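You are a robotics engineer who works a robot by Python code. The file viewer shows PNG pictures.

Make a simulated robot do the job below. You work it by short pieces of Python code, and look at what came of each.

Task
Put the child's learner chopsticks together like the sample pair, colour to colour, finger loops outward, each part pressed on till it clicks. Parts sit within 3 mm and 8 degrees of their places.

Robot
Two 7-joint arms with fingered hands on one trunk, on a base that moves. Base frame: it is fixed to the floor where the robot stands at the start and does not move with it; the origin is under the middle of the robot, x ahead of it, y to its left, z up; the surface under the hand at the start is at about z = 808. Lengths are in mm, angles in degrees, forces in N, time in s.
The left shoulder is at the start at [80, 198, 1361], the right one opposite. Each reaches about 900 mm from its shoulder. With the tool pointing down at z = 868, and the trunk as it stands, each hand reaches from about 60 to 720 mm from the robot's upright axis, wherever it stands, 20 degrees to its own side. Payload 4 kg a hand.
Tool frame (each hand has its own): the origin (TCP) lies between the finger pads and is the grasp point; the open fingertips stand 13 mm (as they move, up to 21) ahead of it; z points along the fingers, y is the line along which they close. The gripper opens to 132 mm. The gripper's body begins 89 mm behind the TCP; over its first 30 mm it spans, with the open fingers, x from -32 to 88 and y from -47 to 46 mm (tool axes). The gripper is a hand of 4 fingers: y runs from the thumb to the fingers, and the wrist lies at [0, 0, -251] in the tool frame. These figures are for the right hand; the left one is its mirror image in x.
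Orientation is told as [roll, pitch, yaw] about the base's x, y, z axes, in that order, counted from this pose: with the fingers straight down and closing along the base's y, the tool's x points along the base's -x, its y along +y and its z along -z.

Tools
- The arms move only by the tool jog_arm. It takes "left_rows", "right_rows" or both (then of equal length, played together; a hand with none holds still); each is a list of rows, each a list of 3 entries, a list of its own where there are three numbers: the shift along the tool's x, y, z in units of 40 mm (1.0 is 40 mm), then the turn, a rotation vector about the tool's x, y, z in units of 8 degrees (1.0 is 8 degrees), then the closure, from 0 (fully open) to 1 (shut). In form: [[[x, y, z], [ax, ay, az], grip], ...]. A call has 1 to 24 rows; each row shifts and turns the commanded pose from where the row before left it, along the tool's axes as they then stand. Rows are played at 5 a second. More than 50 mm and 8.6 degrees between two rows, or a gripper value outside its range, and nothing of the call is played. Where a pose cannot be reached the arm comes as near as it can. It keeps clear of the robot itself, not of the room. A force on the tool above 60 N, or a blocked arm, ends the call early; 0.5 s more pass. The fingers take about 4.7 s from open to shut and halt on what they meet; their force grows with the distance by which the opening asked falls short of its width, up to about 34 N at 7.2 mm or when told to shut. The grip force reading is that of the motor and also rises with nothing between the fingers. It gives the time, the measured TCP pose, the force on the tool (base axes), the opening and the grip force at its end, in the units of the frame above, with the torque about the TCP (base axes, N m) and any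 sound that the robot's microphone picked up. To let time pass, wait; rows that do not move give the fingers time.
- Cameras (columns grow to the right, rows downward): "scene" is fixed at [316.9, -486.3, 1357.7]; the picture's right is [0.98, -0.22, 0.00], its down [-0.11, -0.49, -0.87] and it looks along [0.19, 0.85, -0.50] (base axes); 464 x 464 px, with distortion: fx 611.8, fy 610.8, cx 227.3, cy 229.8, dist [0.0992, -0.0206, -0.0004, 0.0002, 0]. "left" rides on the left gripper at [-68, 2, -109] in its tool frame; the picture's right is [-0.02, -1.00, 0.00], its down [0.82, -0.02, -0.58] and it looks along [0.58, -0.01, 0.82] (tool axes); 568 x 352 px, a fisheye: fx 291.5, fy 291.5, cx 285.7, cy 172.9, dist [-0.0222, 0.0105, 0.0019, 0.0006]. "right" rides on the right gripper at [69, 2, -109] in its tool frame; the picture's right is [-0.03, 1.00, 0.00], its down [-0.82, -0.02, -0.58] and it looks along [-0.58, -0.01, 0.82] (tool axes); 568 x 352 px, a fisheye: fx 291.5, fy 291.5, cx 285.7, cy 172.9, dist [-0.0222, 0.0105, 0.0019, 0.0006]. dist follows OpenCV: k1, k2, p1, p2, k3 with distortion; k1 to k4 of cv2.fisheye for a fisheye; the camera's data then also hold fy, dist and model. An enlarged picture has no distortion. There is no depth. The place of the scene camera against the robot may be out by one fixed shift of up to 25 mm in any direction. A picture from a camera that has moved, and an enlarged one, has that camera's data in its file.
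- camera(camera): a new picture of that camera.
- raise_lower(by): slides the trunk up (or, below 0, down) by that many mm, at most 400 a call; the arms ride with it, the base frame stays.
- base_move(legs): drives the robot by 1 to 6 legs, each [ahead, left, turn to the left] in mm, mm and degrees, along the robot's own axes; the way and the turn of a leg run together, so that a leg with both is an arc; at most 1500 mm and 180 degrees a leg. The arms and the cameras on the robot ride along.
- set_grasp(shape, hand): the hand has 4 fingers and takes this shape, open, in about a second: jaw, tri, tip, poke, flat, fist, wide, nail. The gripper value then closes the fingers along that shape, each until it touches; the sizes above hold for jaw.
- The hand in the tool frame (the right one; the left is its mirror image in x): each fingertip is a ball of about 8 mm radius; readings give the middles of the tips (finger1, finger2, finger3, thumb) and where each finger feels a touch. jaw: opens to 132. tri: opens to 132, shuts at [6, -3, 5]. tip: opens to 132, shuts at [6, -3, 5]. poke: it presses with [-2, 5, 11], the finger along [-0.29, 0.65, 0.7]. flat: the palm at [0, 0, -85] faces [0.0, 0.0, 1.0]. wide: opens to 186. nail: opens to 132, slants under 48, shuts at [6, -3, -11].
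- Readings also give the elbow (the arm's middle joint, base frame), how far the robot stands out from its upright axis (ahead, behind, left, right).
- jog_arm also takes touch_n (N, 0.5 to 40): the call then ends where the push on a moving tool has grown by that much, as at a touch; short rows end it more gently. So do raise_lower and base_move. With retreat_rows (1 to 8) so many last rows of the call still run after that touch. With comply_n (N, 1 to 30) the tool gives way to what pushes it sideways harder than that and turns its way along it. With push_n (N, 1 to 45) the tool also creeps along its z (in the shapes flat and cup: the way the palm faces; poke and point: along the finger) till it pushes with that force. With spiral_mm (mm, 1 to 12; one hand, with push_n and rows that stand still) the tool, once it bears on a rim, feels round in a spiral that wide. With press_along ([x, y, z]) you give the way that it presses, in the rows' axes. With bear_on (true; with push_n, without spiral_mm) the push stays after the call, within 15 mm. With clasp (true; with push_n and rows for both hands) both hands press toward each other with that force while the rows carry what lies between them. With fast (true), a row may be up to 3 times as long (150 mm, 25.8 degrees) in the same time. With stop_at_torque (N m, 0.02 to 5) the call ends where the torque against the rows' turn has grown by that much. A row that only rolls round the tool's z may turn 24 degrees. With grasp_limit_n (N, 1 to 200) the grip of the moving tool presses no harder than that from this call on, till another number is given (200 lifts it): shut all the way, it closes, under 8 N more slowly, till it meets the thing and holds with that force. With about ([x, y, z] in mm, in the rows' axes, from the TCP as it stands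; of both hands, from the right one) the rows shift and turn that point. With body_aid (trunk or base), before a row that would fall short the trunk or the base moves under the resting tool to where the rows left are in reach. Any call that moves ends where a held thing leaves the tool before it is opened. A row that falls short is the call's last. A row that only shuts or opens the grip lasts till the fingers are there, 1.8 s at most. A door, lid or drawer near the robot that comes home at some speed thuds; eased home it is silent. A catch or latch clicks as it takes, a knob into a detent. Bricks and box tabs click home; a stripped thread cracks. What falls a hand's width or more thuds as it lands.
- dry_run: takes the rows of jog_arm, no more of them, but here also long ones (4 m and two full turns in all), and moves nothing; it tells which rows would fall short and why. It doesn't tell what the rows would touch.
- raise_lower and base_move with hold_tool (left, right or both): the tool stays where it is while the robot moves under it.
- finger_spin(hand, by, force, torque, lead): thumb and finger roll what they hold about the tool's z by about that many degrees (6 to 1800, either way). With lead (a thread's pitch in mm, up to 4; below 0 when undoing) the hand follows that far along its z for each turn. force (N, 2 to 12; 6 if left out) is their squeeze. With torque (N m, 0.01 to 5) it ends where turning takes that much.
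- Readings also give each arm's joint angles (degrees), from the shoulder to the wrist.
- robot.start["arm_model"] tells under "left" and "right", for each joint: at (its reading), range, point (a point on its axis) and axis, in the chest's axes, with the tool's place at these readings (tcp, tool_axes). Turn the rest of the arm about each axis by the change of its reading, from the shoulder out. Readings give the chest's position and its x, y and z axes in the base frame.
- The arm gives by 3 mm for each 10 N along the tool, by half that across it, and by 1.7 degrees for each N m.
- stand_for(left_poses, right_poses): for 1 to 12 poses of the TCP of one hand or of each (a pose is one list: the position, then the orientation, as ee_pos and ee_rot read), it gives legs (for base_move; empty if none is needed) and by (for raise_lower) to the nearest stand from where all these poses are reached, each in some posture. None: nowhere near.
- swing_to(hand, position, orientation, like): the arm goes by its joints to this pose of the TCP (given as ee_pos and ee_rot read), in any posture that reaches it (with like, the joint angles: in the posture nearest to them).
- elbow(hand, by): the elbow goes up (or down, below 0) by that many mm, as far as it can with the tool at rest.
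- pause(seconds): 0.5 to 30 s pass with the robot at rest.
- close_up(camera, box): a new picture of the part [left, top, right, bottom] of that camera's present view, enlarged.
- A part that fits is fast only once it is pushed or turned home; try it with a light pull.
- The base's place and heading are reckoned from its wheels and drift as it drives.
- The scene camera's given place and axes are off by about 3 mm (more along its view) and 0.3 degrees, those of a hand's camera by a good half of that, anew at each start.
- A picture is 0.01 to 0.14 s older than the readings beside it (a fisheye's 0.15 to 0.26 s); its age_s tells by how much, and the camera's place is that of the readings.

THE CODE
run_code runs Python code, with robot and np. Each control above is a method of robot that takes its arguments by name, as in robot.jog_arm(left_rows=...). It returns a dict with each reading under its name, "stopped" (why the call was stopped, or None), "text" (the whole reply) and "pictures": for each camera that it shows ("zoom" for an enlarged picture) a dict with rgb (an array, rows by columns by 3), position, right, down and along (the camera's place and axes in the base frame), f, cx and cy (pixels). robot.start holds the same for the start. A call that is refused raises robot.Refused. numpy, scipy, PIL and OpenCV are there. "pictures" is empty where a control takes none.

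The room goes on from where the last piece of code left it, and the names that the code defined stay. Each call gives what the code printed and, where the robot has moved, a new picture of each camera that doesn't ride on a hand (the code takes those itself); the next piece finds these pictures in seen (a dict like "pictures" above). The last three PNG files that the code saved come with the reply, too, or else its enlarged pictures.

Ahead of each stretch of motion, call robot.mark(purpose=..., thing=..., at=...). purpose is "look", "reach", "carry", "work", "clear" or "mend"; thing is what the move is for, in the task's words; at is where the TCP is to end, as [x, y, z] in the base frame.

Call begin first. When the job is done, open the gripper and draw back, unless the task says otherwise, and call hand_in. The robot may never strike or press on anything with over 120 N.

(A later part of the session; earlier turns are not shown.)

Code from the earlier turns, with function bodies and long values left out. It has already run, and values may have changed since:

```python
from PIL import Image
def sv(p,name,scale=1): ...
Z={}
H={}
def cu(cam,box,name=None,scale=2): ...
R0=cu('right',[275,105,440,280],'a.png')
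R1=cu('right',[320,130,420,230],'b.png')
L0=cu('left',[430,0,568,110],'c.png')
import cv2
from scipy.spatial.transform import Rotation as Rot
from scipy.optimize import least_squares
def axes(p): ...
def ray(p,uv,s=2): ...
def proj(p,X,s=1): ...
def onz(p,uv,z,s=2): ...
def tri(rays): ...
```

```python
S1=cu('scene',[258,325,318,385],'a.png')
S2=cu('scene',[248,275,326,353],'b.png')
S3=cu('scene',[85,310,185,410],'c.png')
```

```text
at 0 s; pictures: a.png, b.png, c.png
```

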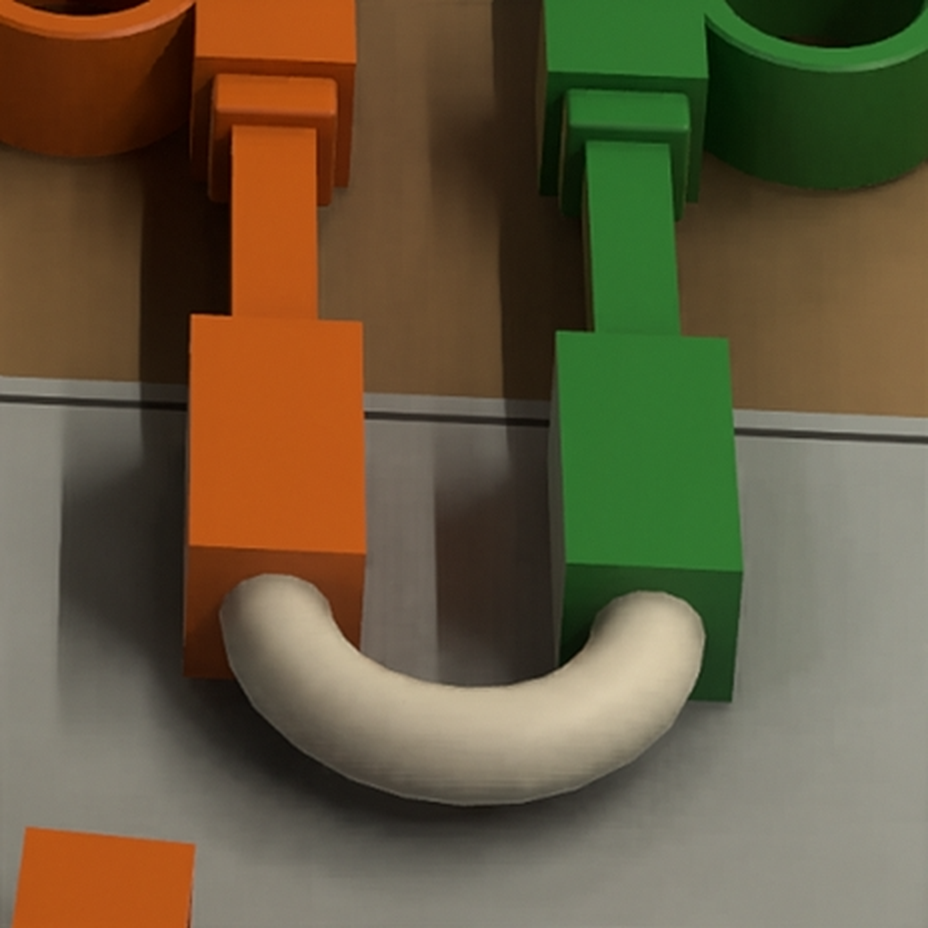

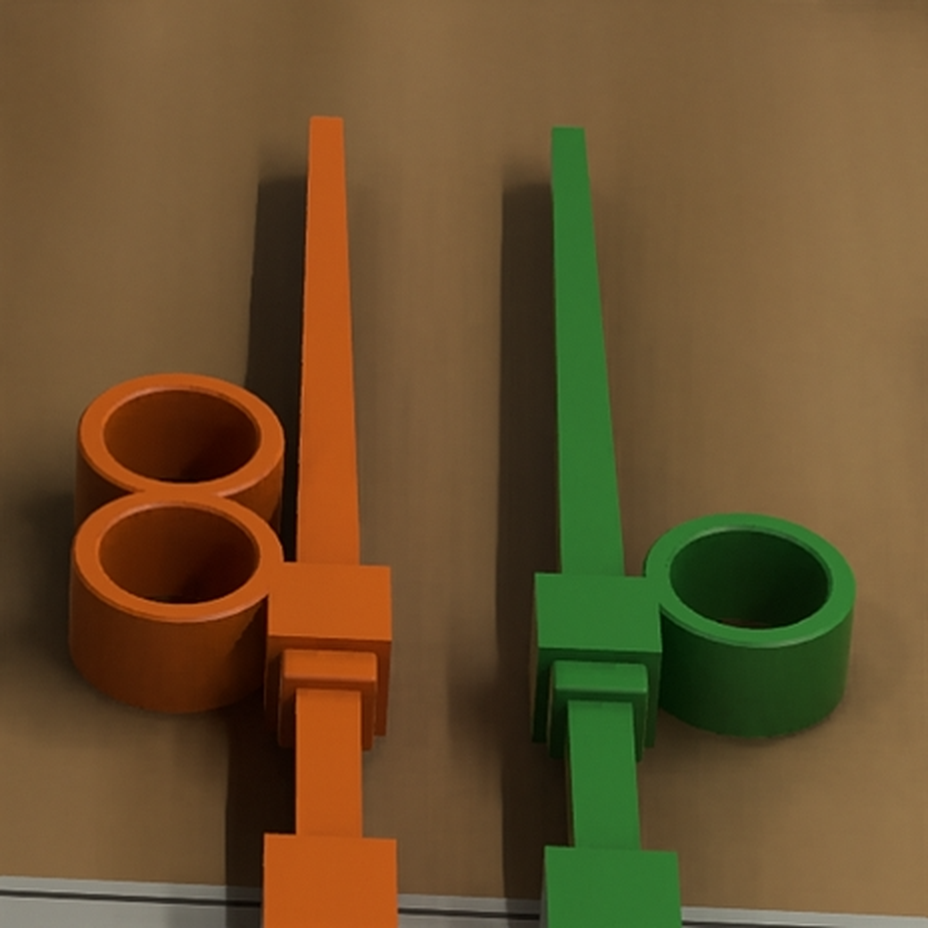

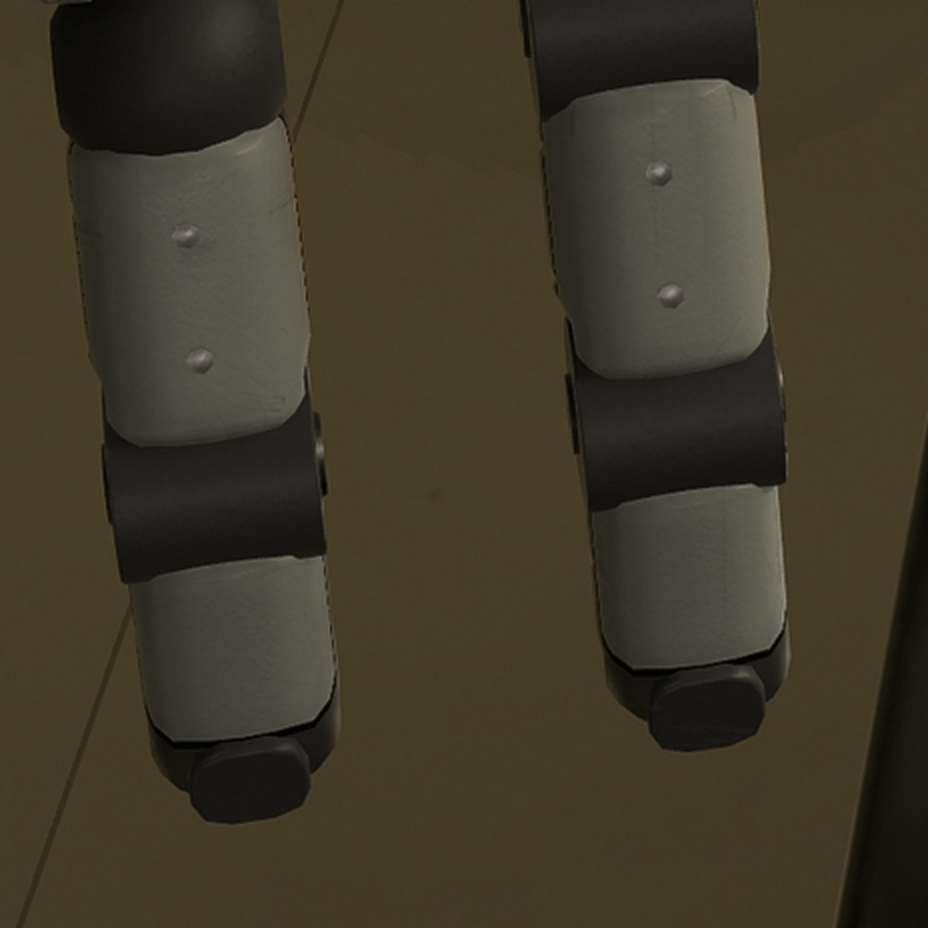

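```python
obs={
'O1':[('s',S1,(189,545)),('r',R1,(640,628)),('l',L0,(549,861))],
'O2':[('s',S1,(365,553)),('r',R1,(594,709)),('l',L0,(580,821))],
'O3':[('s',S1,(362,323)),('r',R1,(788,750)),('l',L0,(527,795))],
'O4':[('s',S1,(191,314)),('r',R1,(836,672)),('l',L0,(494,834))],
'G1':[('s',S1,(566,562)),('r',R1,(542,797)),('l',L0,(619,771))],
'G2':[('s',S1,(742,571)),('r',R1,(499,870)),('l',L0,(659,723))],
'G3':[('s',S1,(727,339)),('r',R1,(685,908)),('l',L0,(604,692))],
'G4':[('s',S1,(557,331)),('r',R1,(731,837)),('l',L0,(565,741))],
'g1':[('s',Z[4],(191,310)),('r',R1,(145,947))],
'g2':[('s',Z[4],(149,438)),('r',R1,(72,915))],
'g3':[('s',Z[4],(347,490)),('r',R1,(13,973))],
'o1':[('s',Z[7],(613,213)),('r',R1,(446,497))],
'o2':[('s',Z[7],(783,231)),('r',R1,(400,576))],
'o3':[('s',Z[7],(770,357)),('r',R1,(304,549))],
'h1':[('s',Z[3],(215,263)),('l',L0,(51,284))],
'h2':[('s',Z[3],(364,266)),('l',L0,(70,191))],
'h3':[('s',Z[3],(391,425)),('l',L0,(161,239))],
'h4':[('s',Z[3],(240,422)),('l',L0,(135,325))],
'h5':[('s',Z[3],(532,268)),('l',L0,(98,75))],
'h7':[('s',Z[3],(717,432)),('l',L0,(228,29))],
'h8':[('s',Z[3],(566,428)),('l',L0,(194,131))],
'A':[('s',Z[0],(64.5,748.5)),('r',R0,(423,162)),('l',L0,(516,1059))],
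'B':[('s',Z[2],(52,20)),('r',R0,(891,279)),('l',L0,(345,993))],
'C':[('s',Z[8],(614,492)),('r',R0,(464,955))],
'D':[('s',Z[0],(845,789)),('r',R0,(117,894))],
}
def adj(p,v):
    q=dict(p); R=Rot.from_rotvec(np.radians(v[3:6])).as_matrix()
    q['position']=np.array(p['position'])+v[:3]
    for k in('right','down','along'): q[k]=R@np.array(p[k])
    return q
names=list(obs)
def res(x):
    C={'s':x[:6],'r':x[6:12],'l':x[12:18]}; out=[]
    for i,n in enumerate(names):
        X=x[18+3*i:21+3*i]
        for c,p,uv in obs[n]:
            o,d=ray(adj(p,C[c]),uv); out+=list(np.cross(X-o,d)/0.2)
    out+=list(x[:3]/15)+list(x[3:6]/0.25)+list(x[6:9]/1.5)+list(x[9:12]/0.18)+list(x[12:15]/1.5)+list(x[15:18]/0.18)
    P={n:x[18+3*i:21+3*i] for i,n in enumerate(names)}
    for grp in (['A','B','C','D'],[n for n in names if n[0] in 'OGh']):
        zz=np.array([P[n][2] for n in grp]); out+=list((zz-zz.mean())/0.2)
    return np.array(out)
x0=np.r_[np.zeros(18),np.concatenate([tri([ray(p,uv) for c,p,uv in obs[n]])[0] for n in names])]
s=least_squares(res,x0,loss='soft_l1'); x=s.x
print(x[:18].reshape(3,6),np.sqrt(np.mean(s.fun**2)))
P={n:x[18+3*i:21+3*i] for i,n in enumerate(names)}
for n in names: print(n,P[n])
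SC=x[:6].copy(); CR0=x[6:12].copy(); CL0=x[12:18].copy()
```

```text
[[-15.3   -0.71 -14.16  -0.01  -0.19   0.08]
 [ -0.06   0.34   0.44  -0.02   0.09   0.27]
 [  0.17  -0.34  -0.32  -0.36   0.23  -0.24]] 0.6903326253060762
O1 [476.65  58.67 833.88]
O2 [489.9   55.04 833.78]
O3 [497.46  81.59 833.78]
O4 [484.8   85.84 833.39]
G1 [505.12  50.77 833.65]
G2 [518.41  46.8  833.72]
G3 [526.09  73.36 833.71]
G4 [513.    77.44 833.54]
g1 [532.29  -0.09 833.25]
g2 [525.35 -10.8  833.54]
g3 [536.44 -18.3  833.57]
o1 [455.95  31.37 833.49]
o2 [468.23  27.25 833.15]
o3 [463.63  14.62 833.23]
h1 [603.79 289.99 833.93]
h2 [617.74 287.73 833.7 ]
h3 [611.14 261.29 833.64]
h4 [597.67 264.48 833.68]
h5 [633.21 284.26 833.67]
h7 [639.69 253.79 833.65]
h8 [626.6  257.57 833.59]
A [394.9    3.4  819.38]
B [424.29 107.31 820.29]
C [656.61  40.67 820.07]
D [626.03 -63.56 819.89]
at 0 s; pictures: none, as the robot has not moved
```

```python
def sz(p,uv,z,s=2): return onz(adj(p,SC),uv,z,s)
o=(sz(S1,(191,314),833.7)+sz(S1,(727,339),833.7))/2
eu=sz(S1,(742,571),833.7)-sz(S1,(189,545),833.7); eu/=np.linalg.norm(eu); ev=np.cross([0,0,1],eu)
print('ang',np.degrees(np.arctan2(eu[1],eu[0])))
def f(p,uv,z): X=sz(p,uv,z)-o; return np.array([X@eu,X@ev])
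for n,p,uv,z in [('O1',S1,(189,545),833.7),('O2',S1,(365,553),833.7),('O3',S1,(362,323),833.7),('O4',S1,(191,314),833.7),('G1',S1,(566,562),833.7),('G2',S1,(742,571),833.7),('G3',S1,(727,339),833.7),('G4',S1,(557,331),833.7),
 ('G2bot',S1,(732,701),820),('O1bot',S1,(185,675),820),
 ('stick@collar',S1,(232,125),830.4),('stick@collar',S1,(316,128),830.4),('collar',S1,(214,74),832.3),('collar',S1,(337,80),832.3),('collar back',S1,(337,113),832.3),
 ('sleeveO',S2,(268,634),833.5),('sleeveO',S2,(391,640),833.5),('sleeveO',S2,(390,567),833.5),
 ('sleeveG',S2,(535,573),833.5),('sleeveG',S2,(538,648),833.5),('sleeveG',S2,(661,653),833.5),('sleeveGbot',S2,(654,747),820),
 ('tipO',S2,(311,116),829),('tipO',S2,(343,118),829),('tipG',S2,(552,127),829),('tipG',S2,(584,128),829),
 ('ringG L',S2,(645,577),833.3),('ringG R',S2,(855,585),833.3),('ringG T',S2,(750,514),833.5),('ringG B',S2,(750,643),833.5),
 ('ringO1 L',S2,(74,552),833.3),('ringO1 R',S2,(284,560),833.3),('ringO1 B',S2,(178,618),833.5),('ringO2 L',S2,(79,433),833.3),('ringO2 R',S2,(285,440),833.3),('ringO2 T',S2,(182,374),833.5)]:
    print(n,f(p,uv,z))
print('orange stick')
for uv,z in [((449,92),830.2),((499,94),830.2),((410,287),830.6),((488,290),830.6),((410,304),830.6),((488,307),830.6),((367,849),824.4),((397,851),824.4)]: print(sz(Z[6],uv,z))
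print('green stick')
for p,uv,z in [(Z[5],(379,217),830.2),(Z[5],(458,224),830.2),(Z[5],(394,567),830.6),(Z[5],(516,579),830.6),(Z[5],(395,603),830.6),(Z[5],(519,613),830.6),(Z[8],(453,833),824.4),(Z[8],(481,836),824.4)]: print(sz(p,uv,z))
print('rail')
for p,uv,z in [(Z[5],(137,97),826),(Z[5],(222,100),826),(Z[5],(285,767),826),(Z[5],(377,770),826),(Z[5],(279,823),820),(Z[5],(369,828),820)]: print(sz(p,uv,z))
for uv in [(399,103),(420,104),(421,286),(446,287)]: print(sz(Z[1],uv,826,1))
print('board')
for uv,z in [((52,84),820),((352,95),820),((446,407),820),((12,386),820),((443,414),808),((12,391),808)]: print(sz(Z[0],uv,z,1))
print('hinge')
for uv in [(215,263),(364,266),(391,425),(240,422),(532,268),(681,271),(717,432),(566,428)]: print(sz(Z[3],uv,833.7))
print(sz(Z[3],(705,557),820),sz(Z[3],(230,548),820))
W=cu('scene',[150,150,464,464],'a.png')
W2=cu('scene',[400,400,464,464],'b.png')
W3=cu('right',[200,200,450,352],'c.png')
```

```text
ang -16.13768125172274
O1 [-21.74 -27.65]
O2 [ -7.89 -27.61]
O3 [-7.83 -0.11]
O4 [-21.71   0.03]
G1 [  7.89 -27.56]
G2 [ 21.67 -27.65]
G3 [21.71 -0.03]
G4 [ 7.97 -0.  ]
G2bot [ 21.81 -27.48]
O1bot [-21.53 -27.49]
stick@collar [-18.28  28.3 ]
stick@collar [-11.23  28.4 ]
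collar [-19.88  32.59]
collar [-9.52 32.51]
collar back [-9.55 28.16]
sleeveO [-21.52  33.64]
sleeveO [-8.04 33.54]
sleeveO [-8.02 46.33]
sleeveG [ 8.06 46.39]
sleeveG [ 8.04 33.28]
sleeveG [21.46 33.35]
sleeveGbot [21.58 33.72]
tipO [-16.55 139.78]
tipO [-12.63 139.63]
tipG [ 12.92 139.51]
tipG [ 16.83 139.57]
ringG L [20.27 46.78]
ringG R [43.49 46.99]
ringG T [32.49 58.67]
ringG B [31.29 35.76]
ringO1 L [-43.2  46.8]
ringO1 R [-19.79  47.01]
ringO1 B [-31.44  35.72]
ringO2 L [-43.23  68.55]
ringO2 R [-19.73  68.89]
ringO2 T [-31.65  80.26]
orange stick
[500.96 327.51 830.2 ]
[507.61 325.54 830.2 ]
[484.38 279.88 830.6 ]
[494.31 277.01 830.6 ]
[483.46 275.88 830.6 ]
[493.35 273.02 830.6 ]
[453.98 170.98 824.4 ]
[457.38 169.85 824.4 ]
green stick
[659.09 130.18 830.2 ]
[665.52 127.75 830.2 ]
[639.13  84.26 830.6 ]
[648.51  80.62 830.6 ]
[637.17  79.85 830.6 ]
[646.79  76.44 830.6 ]
[600.1  -22.03 824.4 ]
[603.58 -23.35 824.4 ]
rail
[648.14 156.63 826.  ]
[655.55 154.57 826.  ]
[622.15  67.23 826.  ]
[629.44  65.27 826.  ]
[622.39  67.18 820.  ]
[629.45  65.01 820.  ]
[596.25 171.14 826.  ]
[602.93 169.12 826.  ]
[569.54  81.32 826.  ]
[576.8   79.28 826.  ]
board
[478.67 336.39 820.  ]
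[734.22 262.88 820.  ]
[634.65 -76.53 820.  ]
[380.19  -4.44 820.  ]
[637.64 -71.77 808.  ]
[381.25   2.57 808.  ]
hinge
[604.34 291.22 833.7 ]
[617.84 287.79 833.7 ]
[610.92 261.03 833.7 ]
[597.57 264.41 833.7 ]
[633.13 284.15 833.7 ]
[646.61 280.72 833.7 ]
[639.67 253.66 833.7 ]
[626.4 257.2 833.7]
[639.86 253.71 820.  ] [597.57 264.31 820.  ]
at 0 s; pictures: a.png, b.png, c.png
```

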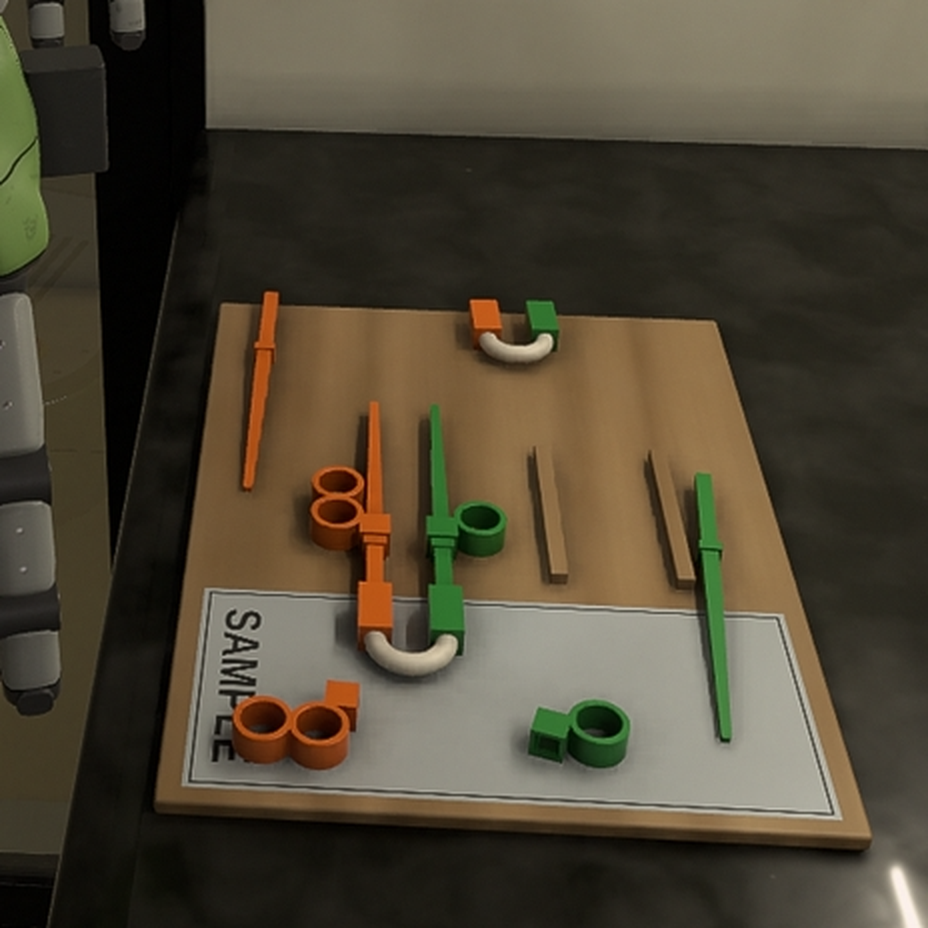

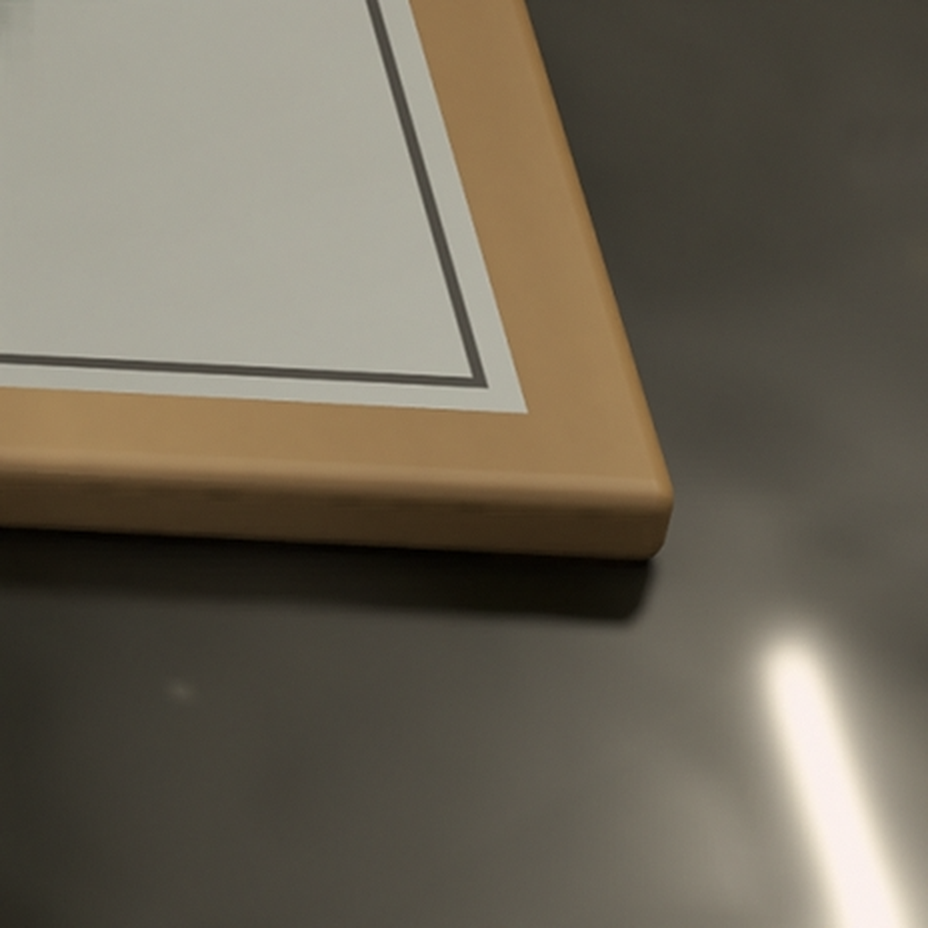

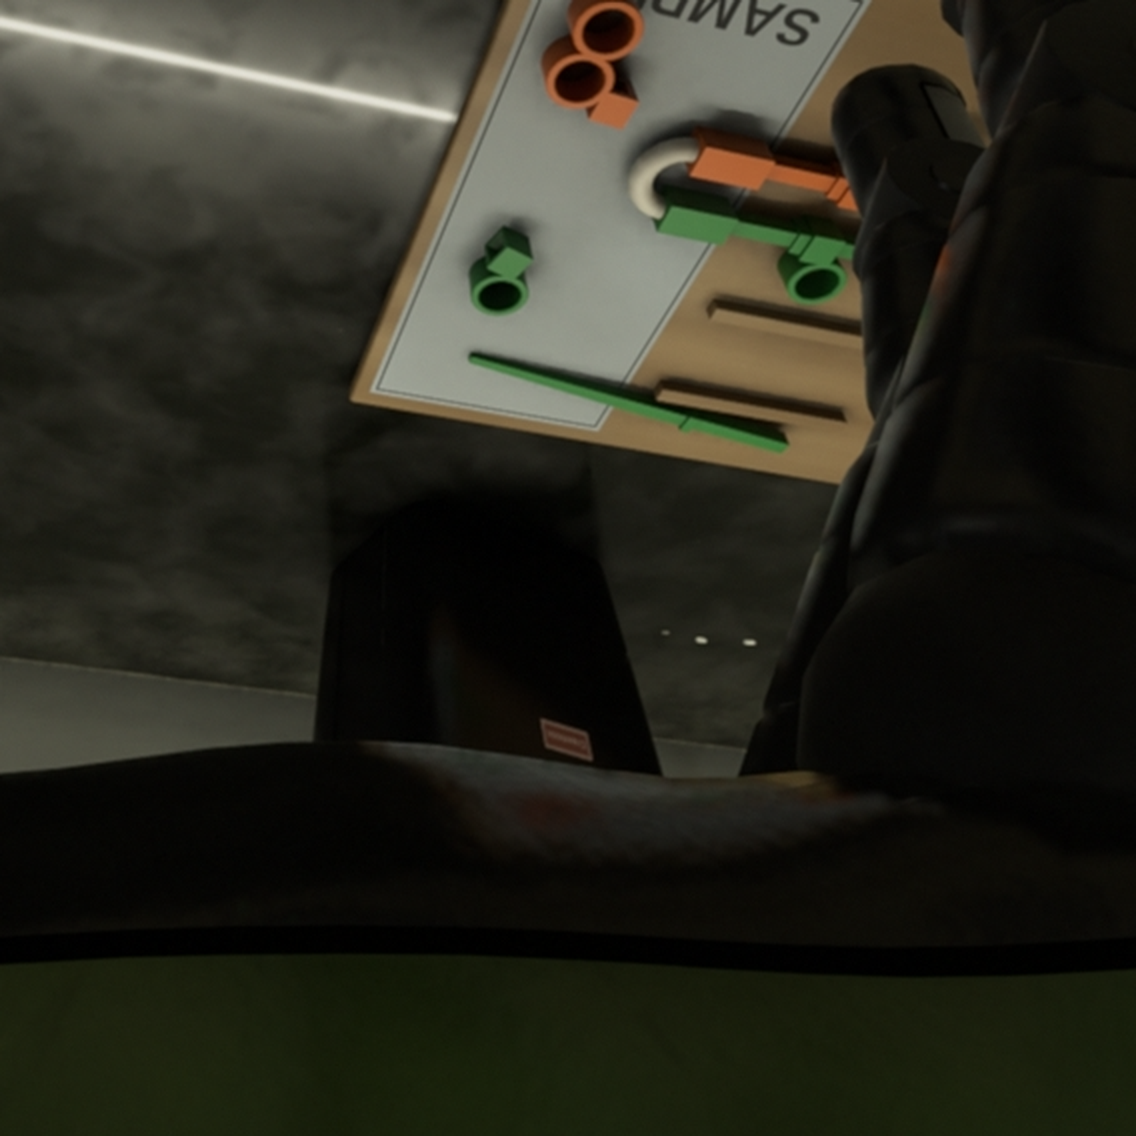

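```python
def res2(x):
    P={n:x[18+3*i:21+3*i] for i,n in enumerate(names)}
    return np.r_[res(x),(np.mean([P[n][2] for n in 'ABCD'])-816)/0.2]
s=least_squares(res2,x); x2=s.x
print(x2[:18].reshape(3,6),np.sqrt(np.mean(s.fun**2)))
SC=x2[:6].copy(); CR0=x2[6:12].copy(); CL0=x2[12:18].copy()
P={n:x2[18+3*i:21+3*i] for i,n in enumerate(names)}
for n in names: print(n,P[n])
def rayfull(p,uv,s=2):
    u=(uv[0]+0.5)/s-0.5; v=(uv[1]+0.5)/s-0.5
    K=np.array([[p['f'],0,p['cx']],[0,p['fy'],p['cy']],[0,0,1.]])
    pt=np.array([[[u,v]]],float)
    q=(cv2.fisheye.undistortPoints(pt,K,np.array(p['dist'],float)) if p['model']=='fisheye' else cv2.undistortPoints(pt,K,np.array(p['dist'],float)))[0,0]
    d=axes(p)@np.r_[q,1]; return np.array(p['position'],float),d/np.linalg.norm(d)
print('wall',sz(W,(207,128),808),sz(W,(927,149),808),'edge',sz(W,(180,210),808),sz(W,(50,927),808))
# top-down maps
def topdown(p,z,x0,x1,y0,y1,res=1.0):
    xs=np.arange(x1,x0,-res); ys=np.arange(y1,y0,-res)
    Y,X=np.meshgrid(ys,xs); pts=np.c_[X.ravel(),Y.ravel(),np.full(X.size,z)]
    uv=proj(p,pts).astype(np.float32)
    im=cv2.remap(p['rgb'],uv[:,0].reshape(X.shape),uv[:,1].reshape(X.shape),cv2.INTER_CUBIC)
    return im
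def grid(im,x0,x1,y0,y1,res,step):
    im=im.copy()
    for xx in np.arange(np.ceil(x0/step)*step,x1,step):
        r=int(round((x1-xx)/res)); cv2.line(im,(0,r),(im.shape[1],r),(0,200,255),1); cv2.putText(im,'%d'%xx,(2,r-2),0,0.4,(255,255,0),1)
    for yy in np.arange(np.ceil(y0/step)*step,y1,step):
        c=int(round((y1-yy)/res)); cv2.line(im,(c,0),(c,im.shape[0]),(0,200,255),1); cv2.putText(im,'%d'%yy,(c+2,12),0,0.4,(255,255,0),1)
    return im
def gam(im,g=0.6): return (255*(im/255.)**g).astype(np.uint8)
B=(100,1100,-600,600)
Image.fromarray(grid(gam(topdown(H['right'],808,*B)),*B,1,100)).save('a.png')
Image.fromarray(grid(gam(topdown(adj(robot.start['pictures']['scene'],SC),812,*B)),*B,1,100)).save('b.png')
B=(-600,600,-600,900)
Image.fromarray(grid(gam(topdown(H['left'],0,*B,1.5)),*B,1.5,100)).save('c.png')
```

```text
[[-15.59  -5.12 -14.52  -0.    -0.18   0.07]
 [ -0.72  -0.65  -0.63  -0.1    0.16   0.24]
 [  0.87   0.7   -1.36  -0.27   0.24  -0.21]] 0.6869013849379872
O1 [477.51  58.03 830.06]
O2 [490.85  54.39 829.95]
O3 [498.46  81.12 829.96]
O4 [485.7   85.42 829.58]
G1 [506.19  50.1  829.81]
G2 [519.57  46.08 829.88]
G3 [527.29  72.82 829.88]
G4 [514.12  76.95 829.7 ]
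g1 [533.49  -1.18 829.47]
g2 [526.5  -11.99 829.79]
g3 [537.66 -19.55 829.83]
o1 [456.68  30.59 829.66]
o2 [469.04  26.42 829.33]
o3 [464.41  13.69 829.42]
h1 [605.66 291.21 830.12]
h2 [619.72 288.85 829.82]
h3 [613.06 262.19 829.77]
h4 [599.48 265.39 829.82]
h5 [635.32 285.36 829.79]
h7 [641.83 254.64 829.78]
h8 [628.63 258.44 829.73]
A [395.07   2.43 815.59]
B [424.79 107.15 816.41]
C [658.63  39.77 816.15]
D [627.82 -65.29 816.  ]
wall [519.37 567.92 808.  ] [968.53 440.83 808.  ] edge [480.6  461.78 808.  ] [334.78 -46.38 808.  ]
at 0 s; pictures: a.png, b.png, c.png
```

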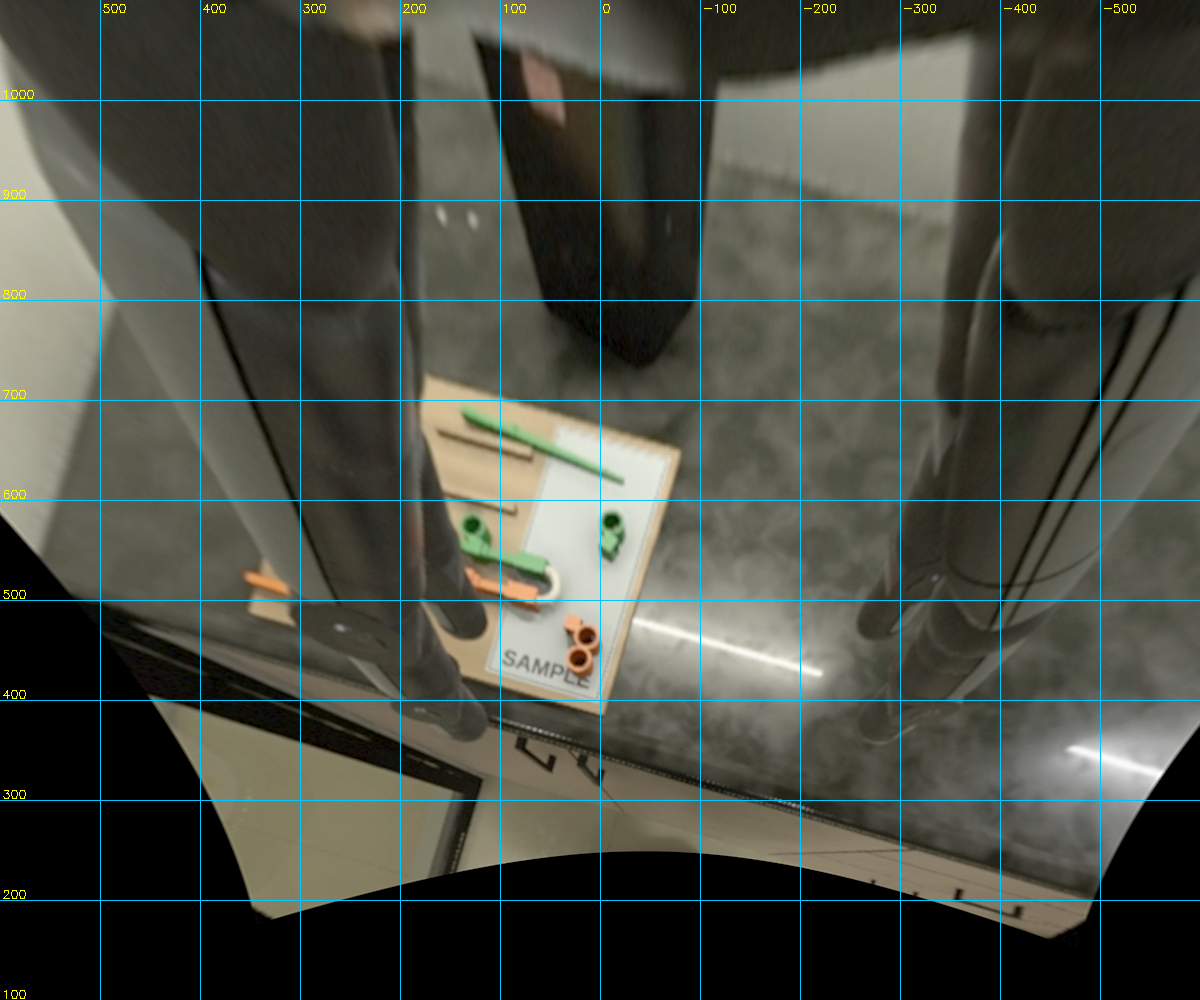

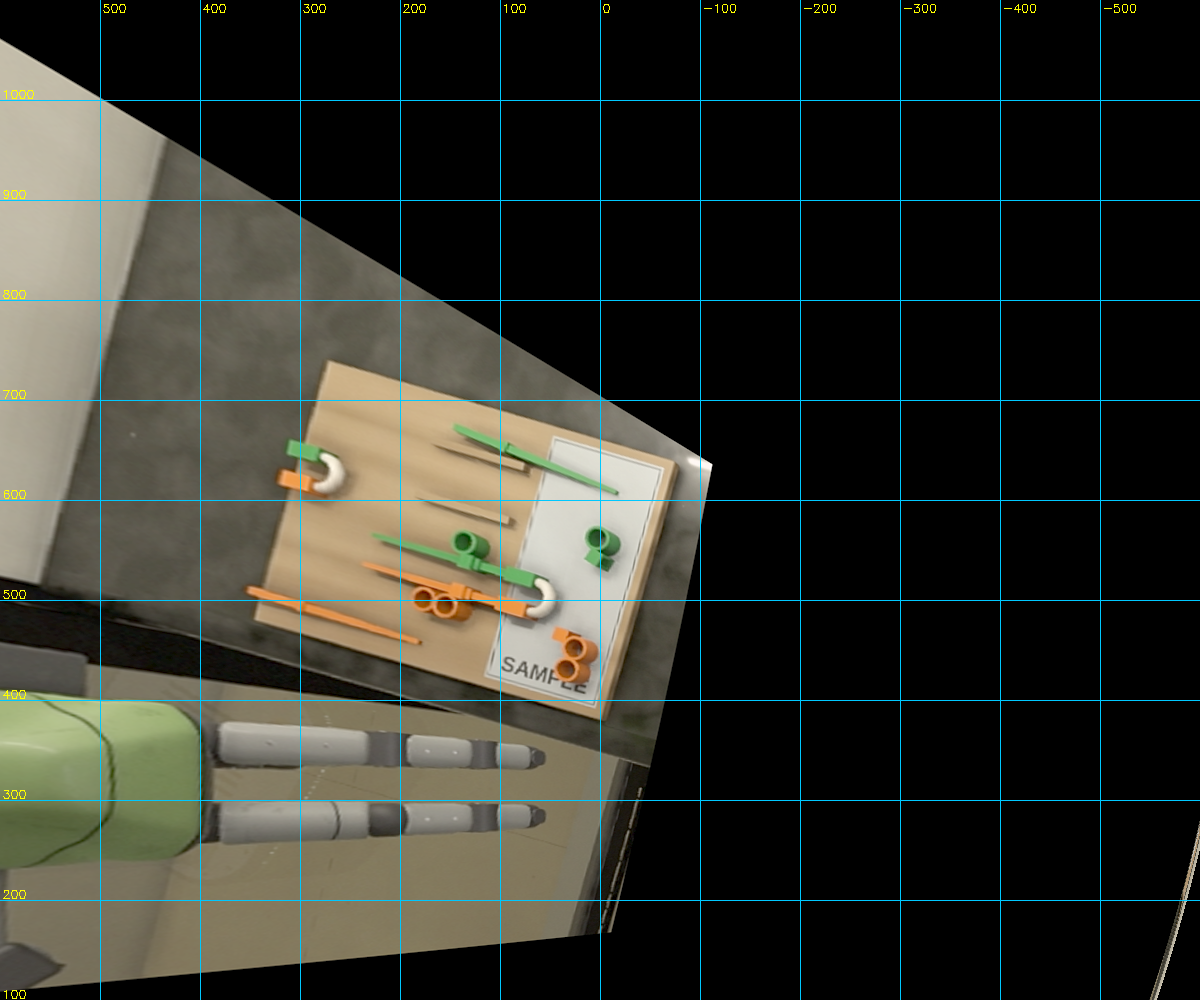

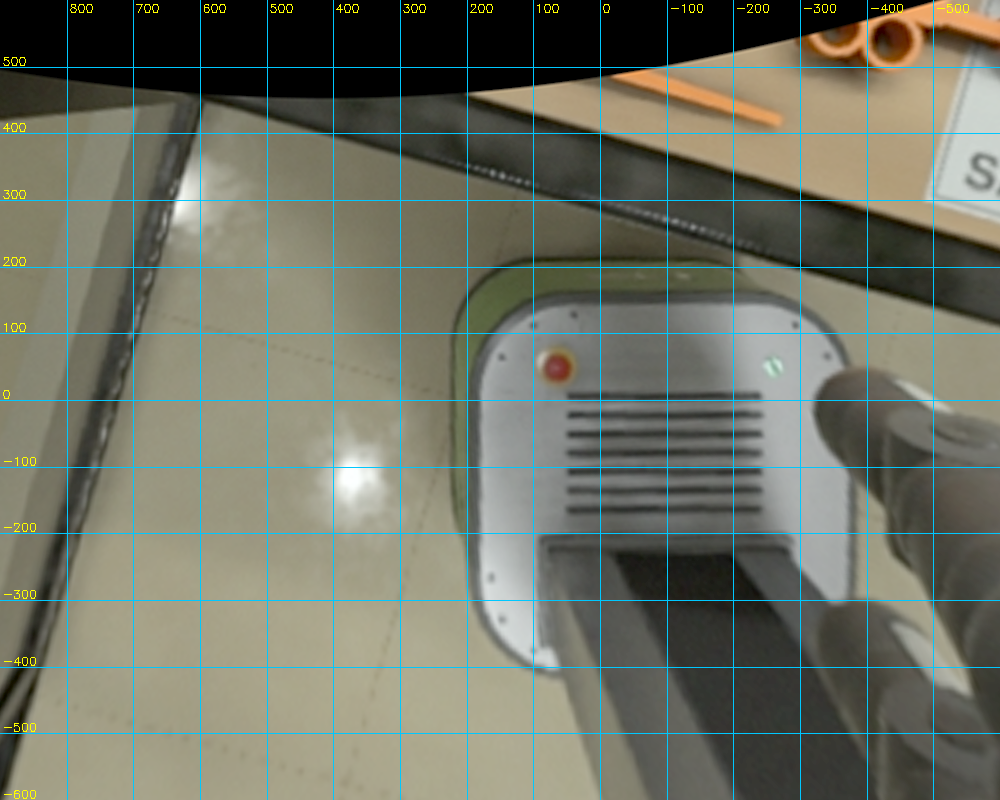

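```python
AM=robot.start['arm_model']
R00=np.diag([-1.,1,-1])
def Rz(a): return Rot.from_euler('z',a,degrees=True).as_matrix()
def Ry(a): return Rot.from_euler('y',a,degrees=True).as_matrix()
def Rx(a): return Rot.from_euler('x',a,degrees=True).as_matrix()
def rpy2R(r): return Rot.from_euler('xyz',r,degrees=True).as_matrix()@R00
def R2rpy(R): return Rot.from_matrix(R@R00.T).as_euler('xyz',degrees=True)
def ori(yaw,tilt=0): return Rz(yaw)@Ry(-tilt)@R00   # tilt>0: fingers point toward heading yaw
def hd(a): return np.array([np.cos(np.radians(a)),np.sin(np.radians(a)),0.])
def rod(a,t):
    K=np.array([[0,-a[2],a[1]],[a[2],0,-a[0]],[-a[1],a[0],0]]); return np.eye(3)+np.sin(t)*K+(1-np.cos(t))*K@K
for h in AM:
    AM[h]['ax']=np.array([np.array(a)/np.linalg.norm(a) for a in AM[h]['axis']]); AM[h]['pt']=np.array(AM[h]['point'])
def fk(h,q,cz=1360.1):
    m=AM[h]; R=np.eye(3); t=np.array([2.,1.1,cz]); pts=[];axs=[]
    for i in range(7):
        p=m['pt'][i]; a=m['ax'][i]; pts.append(R@p+t); axs.append(R@a)
        Ri=rod(a,np.radians(q[i]-m['at'][i])); t=t+R@(p-Ri@p); R=R@Ri
    return R@np.array(m['tcp'])+t,R@np.array(m['tool_axes']).T,np.array(pts),np.array(axs)
def ik(h,p,R,q0,cz,it=60):
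    q=np.array(q0,float); rg=np.array(AM[h]['range'])
    for k in range(it):
        pp,RR,pts,axs=fk(h,q,cz)
        e=np.r_[p-pp,200*Rot.from_matrix(R@RR.T).as_rotvec()]
        if np.linalg.norm(e)<0.1: break
        J=np.r_[np.cross(axs,pp-pts).T,200*axs.T]
        free=np.ones(7)
        for _ in range(3):
            Jf=J*free; dq=np.degrees(Jf.T@np.linalg.solve(Jf@Jf.T+25*np.eye(6),e))
            bad=((q<=rg[:,0])&(dq<0))|((q>=rg[:,1])&(dq>0))
            if not bad.any(): break
            free[bad]=0
        dq*=min(1,8/max(1e-9,np.abs(dq).max())); q=np.clip(q+dq,rg[:,0],rg[:,1])
    return q,np.linalg.norm(e)
def track(h,wps,q0,cz,verbose=True):
    q=np.array(q0); out=[]
    for a,b in zip(wps[:-1],wps[1:]):
        em=0
        for s in np.linspace(0,1,16)[1:]:
            v=np.array(a[1:])*(1-s)+np.array(b[1:])*s
            q,e=ik(h,v[:3],ori(v[3],v[4]),q,cz); em=max(em,e)
        out.append(q)
        if verbose: print('%-12s'%b[0],np.round(q),'err %.0f max %.0f'%(e,em),'elbow',np.round(fk(h,q,cz)[2][3]))
    return out
qL=robot.start['left_joint angles']; qR=robot.start['right_joint angles']
for cz in (1300,1230):
    print(cz)
    z0=1020-(1360-cz)
    track('right',[('s',312,-64,z0,0,0),('hinge',628,275,842,75,50),('up',628,275,890,75,50),('work',400,-150,834,10,50)],qR,cz)
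    track('left',[('s',405,341,z0,0,0),('ostick',489,277,830,-106,0),('ins',460,-125,823,10,0),('gstick',643,80,830,-111,0),('ins2',460,-125,823,-350,0)],qL,cz)
```

```text
1300
hinge        [-41.  41.  -5.  60. 164.  68.  45.] err 89 max 89 elbow [ 261.  -40. 1060.]
up           [-40.  43.  -5.  67. 164.  80.  38.] err 80 max 88 elbow [ 270.  -41. 1066.]
work         [-10. -31. -12. 138. 164.  52.  78.] err 6 max 69 elbow [ -93. -228. 1010.]
ostick       [  11.    0.   31.   80.   57. -144.   30.] err 0 max 0 elbow [ 196.  221. 1007.]
ins          [ -40.    9.   71.    4.   32. -102.  172.] err 0 max 0 elbow [ 232.   70. 1140.]
gstick       [ -12.   38.   30.   17.   32. -104.   23.] err 0 max 0 elbow [ 348.  142. 1140.]
ins2         [ -40.   20.   19.   64.   48. -131. -172.] err 0 max 0 elbow [ 228.   73. 1036.]
1230
hinge        [-39.  46. -11.  73. 164.  86.  35.] err 77 max 77 elbow [274. -42. 998.]
up           [-37.  49. -11.  77. 164.  94.  31.] err 68 max 76 elbow [ 286.  -40. 1010.]
work         [ -7. -34.  -6. 147. 164.  68.  68.] err 1 max 56 elbow [ -89. -217.  937.]
ostick       [  11.   -5.   50.   73.   74. -164.   47.] err 0 max 0 elbow [208. 223. 970.]
ins          [ -39.    6.   84.    2.   37. -109.  172.] err 13 max 13 elbow [ 223.   81. 1098.]
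gstick       [ -12.   35.   42.   18.   39. -117.   30.] err 0 max 0 elbow [ 342.  143. 1089.]
ins2         [ -40.   17.   34.   61.   59. -147. -160.] err 0 max 0 elbow [235.  67. 992.]
at 0 s; pictures: none, as the robot has not moved
```

```python
rng=np.random.default_rng(0)
def sols(h,p,R,cz,n=24):
    rg=np.array(AM[h]['range']); out=[]
    for k in range(n):
        q0=rg[:,0]+rng.random(7)*(rg[:,1]-rg[:,0]); q0[0]=0
        q,e=ik(h,np.array(p,float),R,q0,cz,70)
        if e<1: out.append(q)
    return np.array(out)
def rep(h,name,p,yaw,tilt,cz):
    S=sols(h,p,ori(yaw,tilt),cz)
    print(h,name,p,yaw,tilt,cz)
    if len(S)==0: print('   none'); return
    for sg in (1,-1):
        T=S[S[:,5]*sg>0]
        if len(T): print('   ',sg,' '.join('%d..%d'%(a,b) for a,b in zip(T.min(0),T.max(0))))
for cz in (1300,1230,1150):
    rep('right','hinge',(628,275,842),75,50,cz)
    rep('left','hinge',(628,275,842),75,50,cz)
    rep('left','hinge from far',(618,255,842),-105,50,cz)
for cz in (1300,1230):
    rep('right','work',(400,-150,834),10,50,cz)
    rep('left','X2',(510,285,842),-16,50,cz)
    rep('left','-v',(560,300,842),-106,50,cz)
    rep('left','-60',(560,300,842),-60,50,cz)
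```

```text
right hinge (628, 275, 842) 75 50 1300
    1 -29..-29 57..63 -18..-3 17..26 -143..-141 51..52 1..3
    -1 -29..-29 57..60 -13..-3 12..25 63..66 -52..-49 -154..-149
left hinge (628, 275, 842) 75 50 1300
    1 -12..-12 17..28 4..52 2..57 95..100 92..107 -37..-16
    -1 -12..-12 44..44 -26..-26 73..73 -15..-15 -108..-108 -148..-148
left hinge from far (618, 255, 842) -105 50 1300
   none
right hinge (628, 275, 842) 75 50 1230
    1 -29..-29 38..59 -25..35 2..59 -160..-149 57..70 7..15
    -1 -29..-29 38..59 -25..35 2..59 58..61 -70..-57 -141..-125
left hinge (628, 275, 842) 75 50 1230
    1 -12..-12 11..41 -20..59 17..83 88..96 105..120 -54..-34
    -1 -12..-12 12..31 0..49 31..73 -14..-9 -120..-109 -151..-148
left hinge from far (618, 255, 842) -105 50 1230
   none
right hinge (628, 275, 842) 75 50 1150
    1 -29..-29 34..36 36..50 2..26 -163..-157 66..75 13..17
    -1 -29..-29 38..48 -2..21 43..60 58..59 -84..-80 -115..-111
left hinge (628, 275, 842) 75 50 1150
    1 -12..-12 10..43 -17..72 13..91 78..92 113..133 -72..-44
    -1 -12..-12 10..17 39..77 4..53 -14..-6 -126..-110 -152..-148
left hinge from far (618, 255, 842) -105 50 1150
   none
right work (400, -150, 834) 10 50 1300
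    -1 -5..-5 -66..-32 -10..48 102..136 15..18 -51..-40 -86..-82
left X2 (510, 285, 842) -16 50 1300
    1 29..29 -54..-29 36..87 49..91 -164..-151 60..76 -170..-163
    -1 29..29 -57..3 -26..95 41..127 58..61 -81..-57 37..65
left -v (560, 300, 842) -106 50 1300
   none
left -60 (560, 300, 842) -60 50 1300
    1 35..35 3..3 68..68 2..2 -161..-161 101..101 133..133
    -1 35..35 2..35 -26..68 2..87 81..92 -122..-101 16..44
right work (400, -150, 834) 10 50 1230
    -1 -5..-5 -65..-35 -2..45 117..145 19..22 -67..-55 -80..-76
left X2 (510, 285, 842) -16 50 1230
    1 29..29 -51..-51 78..78 72..72 -164..-164 76..76 -163..-163
    -1 29..29 -61..-3 -6..94 58..128 58..63 -96..-69 52..79
left -v (560, 300, 842) -106 50 1230
    1 28..28 63..68 -16..-5 20..26 153..154 149..151 77..78
    -1 28..28 64..65 -11..-2 13..25 93..100 -152..-144 15..24
left -60 (560, 300, 842) -60 50 1230
    -1 35..35 -2..13 20..68 25..72 89..100 -131..-117 37..58
at 0 s; pictures: none, as the robot has not moved
```

```python
ZB=816.
hp=[sz(Z[3],uv,830) for uv in [(215,263),(364,266),(391,425),(240,422),(532,268),(681,271),(717,432),(566,428)]]
mouth=(hp[0]+hp[1]+hp[4]+hp[5])/4; back=(hp[2]+hp[3]+hp[6]+hp[7])/4
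hh=np.degrees(np.arctan2(*(mouth-back)[[1,0]])); print('hinge',mouth,back,hh,np.linalg.norm(mouth-back),np.linalg.norm(hp[6]-hp[3]))
def stick_from(ps):
    X=[sz(p,uv,z) for p,uv,z in ps]; b=(X[0]+X[1])/2;c=(X[2]+X[3])/2;t=(X[4]+X[5])/2
    print(b,c,t,np.degrees(np.arctan2(*(t-b)[[1,0]])),np.linalg.norm(c-b),np.linalg.norm(t-b)); return b,c,t
OS=stick_from([(Z[6],(449,92),826.4),(Z[6],(499,94),826.4),(Z[6],(410,287),826.5),(Z[6],(488,290),826.5),(Z[6],(367,849),820),(Z[6],(397,851),820)])
GS=stick_from([(Z[5],(379,217),826.4),(Z[5],(458,224),826.4),(Z[5],(394,567),826.5),(Z[5],(516,579),826.5),(Z[8],(453,833),820),(Z[8],(481,836),820)])
RA=ori(hh,50); pin=back+7.5*hd(hh); pin[2]=ZB+8.8
tA=pin-RA@[18,0,11]; preA=tA-40*RA[:,2]+[0,0,25]; print(tA,preA,R2rpy(RA))
q,e=ik('right',preA+[0,0,130],RA,[-29,40,5,45,60,-65,-133],1360); print(q,e); qA=q
for s_ in np.linspace(0,1,9):
    p_,R_,pts,_=fk('right',np.array(qR)*(1-s_)+q*s_); print(np.round(p_),np.round(R_[:,2],2),np.round(pts[5]),np.round(p_+R_@[88,0,-109]))
O=np.array([381,-5,0.]);EU=hd(-16);EV=hd(74)
def uv(u,v,z=0): return O+u*EU+v*EV+[0,0,z]
M=uv(55,-90,815); print('mouth',M)
RW=ori(-16,50); tW=M-20.5*EU+[0,0,1.8]-RW@[18,0,11]
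track('right',[('pre',*preA,hh,50),('hinge',*tA,hh,50),('up',*(tA+[0,0,50]),hh,50),('over',*(tW+[0,0,50]),-16,50),('work',*tW,-16,50)],qA,1230)
track('left',[('s',405,341,890,0,0),('ostick',487,268,830,-106,0),('up',487,268,880,-106,0),('pre',*uv(150,-75,822),-16,0),('ins',*uv(96,-75,822),-16,0),('up',*uv(110,-75,880),-16,0),('gpre',642,70,880,-111,0),('gstick',662,62,830,-111,0),('gup',662,62,870,-111,0),('pre',*uv(150,-105,822),-16,0),('ins',*uv(96,-105,822),-16,0),('gloop',570,-25,832,-32,0),('gl pre',*uv(218,-140,860),-106,0),('gl seat',*uv(102,-140,824),-106,0),('oloop',435,-5,834,-108,0),('ol pre',*uv(230,-40,860),-286,0),('ol seat',*uv(113,-40,826),-286,0)],qL,1230)
p=cu('right',[255,265,375,352]); Image.fromarray(gam(p['rgb'],0.4)).resize((900,900)).save('a.png')
cu('scene',[150,10,250,110],'b.png')
p=cu('left',[440,0,568,30]); Image.fromarray(gam(p['rgb'],0.6)).resize((900,900)).save('c.png')
```

```text
hinge [627.37 286.74 830.  ] [620.48 259.67 830.  ] 75.71999271449012 27.940984426036703 43.728705023095436
[505.42 327.78 826.4 ] [490.48 279.81 826.5 ] [456.61 171.29 820.  ] -107.32459591014441 50.24102225293728 164.04553939475153
[664.43 128.73 826.4 ] [646.02  82.22 826.5 ] [603.84 -23.44 820.  ] -111.71008316440373 50.02116702933247 163.91843212238305
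[623.1  269.98 845.66] [615.54 240.29 896.37] [  0.   -50.    75.72]
[ -27.21   33.51   16.43   55.73   61.85  -85.11 -114.74] 0.002156581430330979
[ 311.  -65. 1020.] [ 0.  0. -1.] [ 311.  -65. 1271.] [ 223.  -65. 1129.]
[ 427. -144. 1024.] [ 0.36 -0.36 -0.86] [ 335.  -53. 1240.] [ 316. -155. 1109.]
[ 536. -173. 1089.] [ 0.69 -0.53 -0.49] [ 363.  -39. 1213.] [ 422. -189. 1169.]
[ 620. -135. 1178.] [ 0.9  -0.44 -0.06] [ 395.  -23. 1192.] [ 504. -133. 1256.]
[ 670.  -36. 1246.] [ 0.96 -0.11  0.27] [ 430.   -7. 1178.] [ 544.   -7. 1300.]
[ 685.   92. 1261.] [0.87 0.33 0.36] [ 466.   10. 1170.] [ 548.  121. 1263.]
[ 672.  205. 1214.] [0.68 0.71 0.18] [ 501.   26. 1169.] [ 541.  188. 1168.]
[ 645.  261. 1123.] [ 0.43  0.88 -0.21] [ 536.   41. 1175.] [ 548.  172. 1073.]
[ 616.  240. 1026.] [ 0.19  0.74 -0.64] [ 568.   54. 1188.] [ 581.  105. 1029.]
mouth [ 409.06 -106.67  815.  ]
hinge        [ -30.   42.    7.   45.   59.  -72. -125.] err 0 max 0 elbow [ 309.  -68. 1022.]
up           [ -30.   40.   13.   50.   59.  -80. -117.] err 0 max 0 elbow [ 310.  -67. 1028.]
over         [ -49.  -41.   36.  124.   -8. -112.   -0.] err 0 max 0 elbow [  23. -265.  934.]
work         [ -49.  -41.   31.  120.  -12. -103.    1.] err 0 max 0 elbow [  13. -277.  932.]
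ostick       [  10.   -6.   51.   73.   74. -164.   49.] err 0 max 0 elbow [205. 220. 970.]
up           [  10.  -13.   75.   56.   74. -164.   49.] err 0 max 0 elbow [ 205.  220. 1020.]
pre          [ -37.   17.   59.   23.   42. -122.  153.] err 0 max 0 elbow [ 259.   65. 1064.]
ins          [ -39.    0.   73.   28.   45. -127.  158.] err 0 max 0 elbow [ 215.   89. 1048.]
up           [ -38.    6.   78.   23.   50. -135.  163.] err 0 max 0 elbow [ 229.   81. 1081.]
gpre         [ -13.   38.   33.   36.   51. -136.   43.] err 0 max 0 elbow [ 347.  137. 1076.]
gstick       [ -13.   47.   17.   33.   41. -121.   34.] err 0 max 0 elbow [ 363.  132. 1076.]
gup          [ -13.   46.   23.   33.   46. -129.   38.] err 0 max 0 elbow [ 365.  132. 1090.]
pre          [ -40.   22.   52.   26.   43. -123.  156.] err 0 max 0 elbow [ 260.   49. 1061.]
ins          [ -42.    5.   66.   32.   46. -129.  162.] err 0 max 0 elbow [ 218.   73. 1042.]
gloop        [ -25.   21.   50.   30.   46. -128.  128.] err 0 max 0 elbow [ 292.  102. 1055.]
gl pre       [ -40.   56.   15.   25.   40. -118.   64.] err 0 max 0 elbow [ 317.   -1. 1116.]
gl seat      [ -45.   15.   48.   44.   51. -135.   80.] err 0 max 0 elbow [ 228.   48. 1024.]
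oloop        [ -30.  -14.   67.   61.   62. -151.   74.] err 0 max 0 elbow [180. 141. 996.]
ol pre       [ -31.   55.   -2.   54.   51. -136. -114.] err 0 max 0 elbow [ 331.   48. 1059.]
ol seat      [ -34.   22.   17.   79.   74. -164.  -88.] err 0 max 0 elbow [242.  87. 966.]
at 0 s; pictures: a.png, b.png, c.png
```

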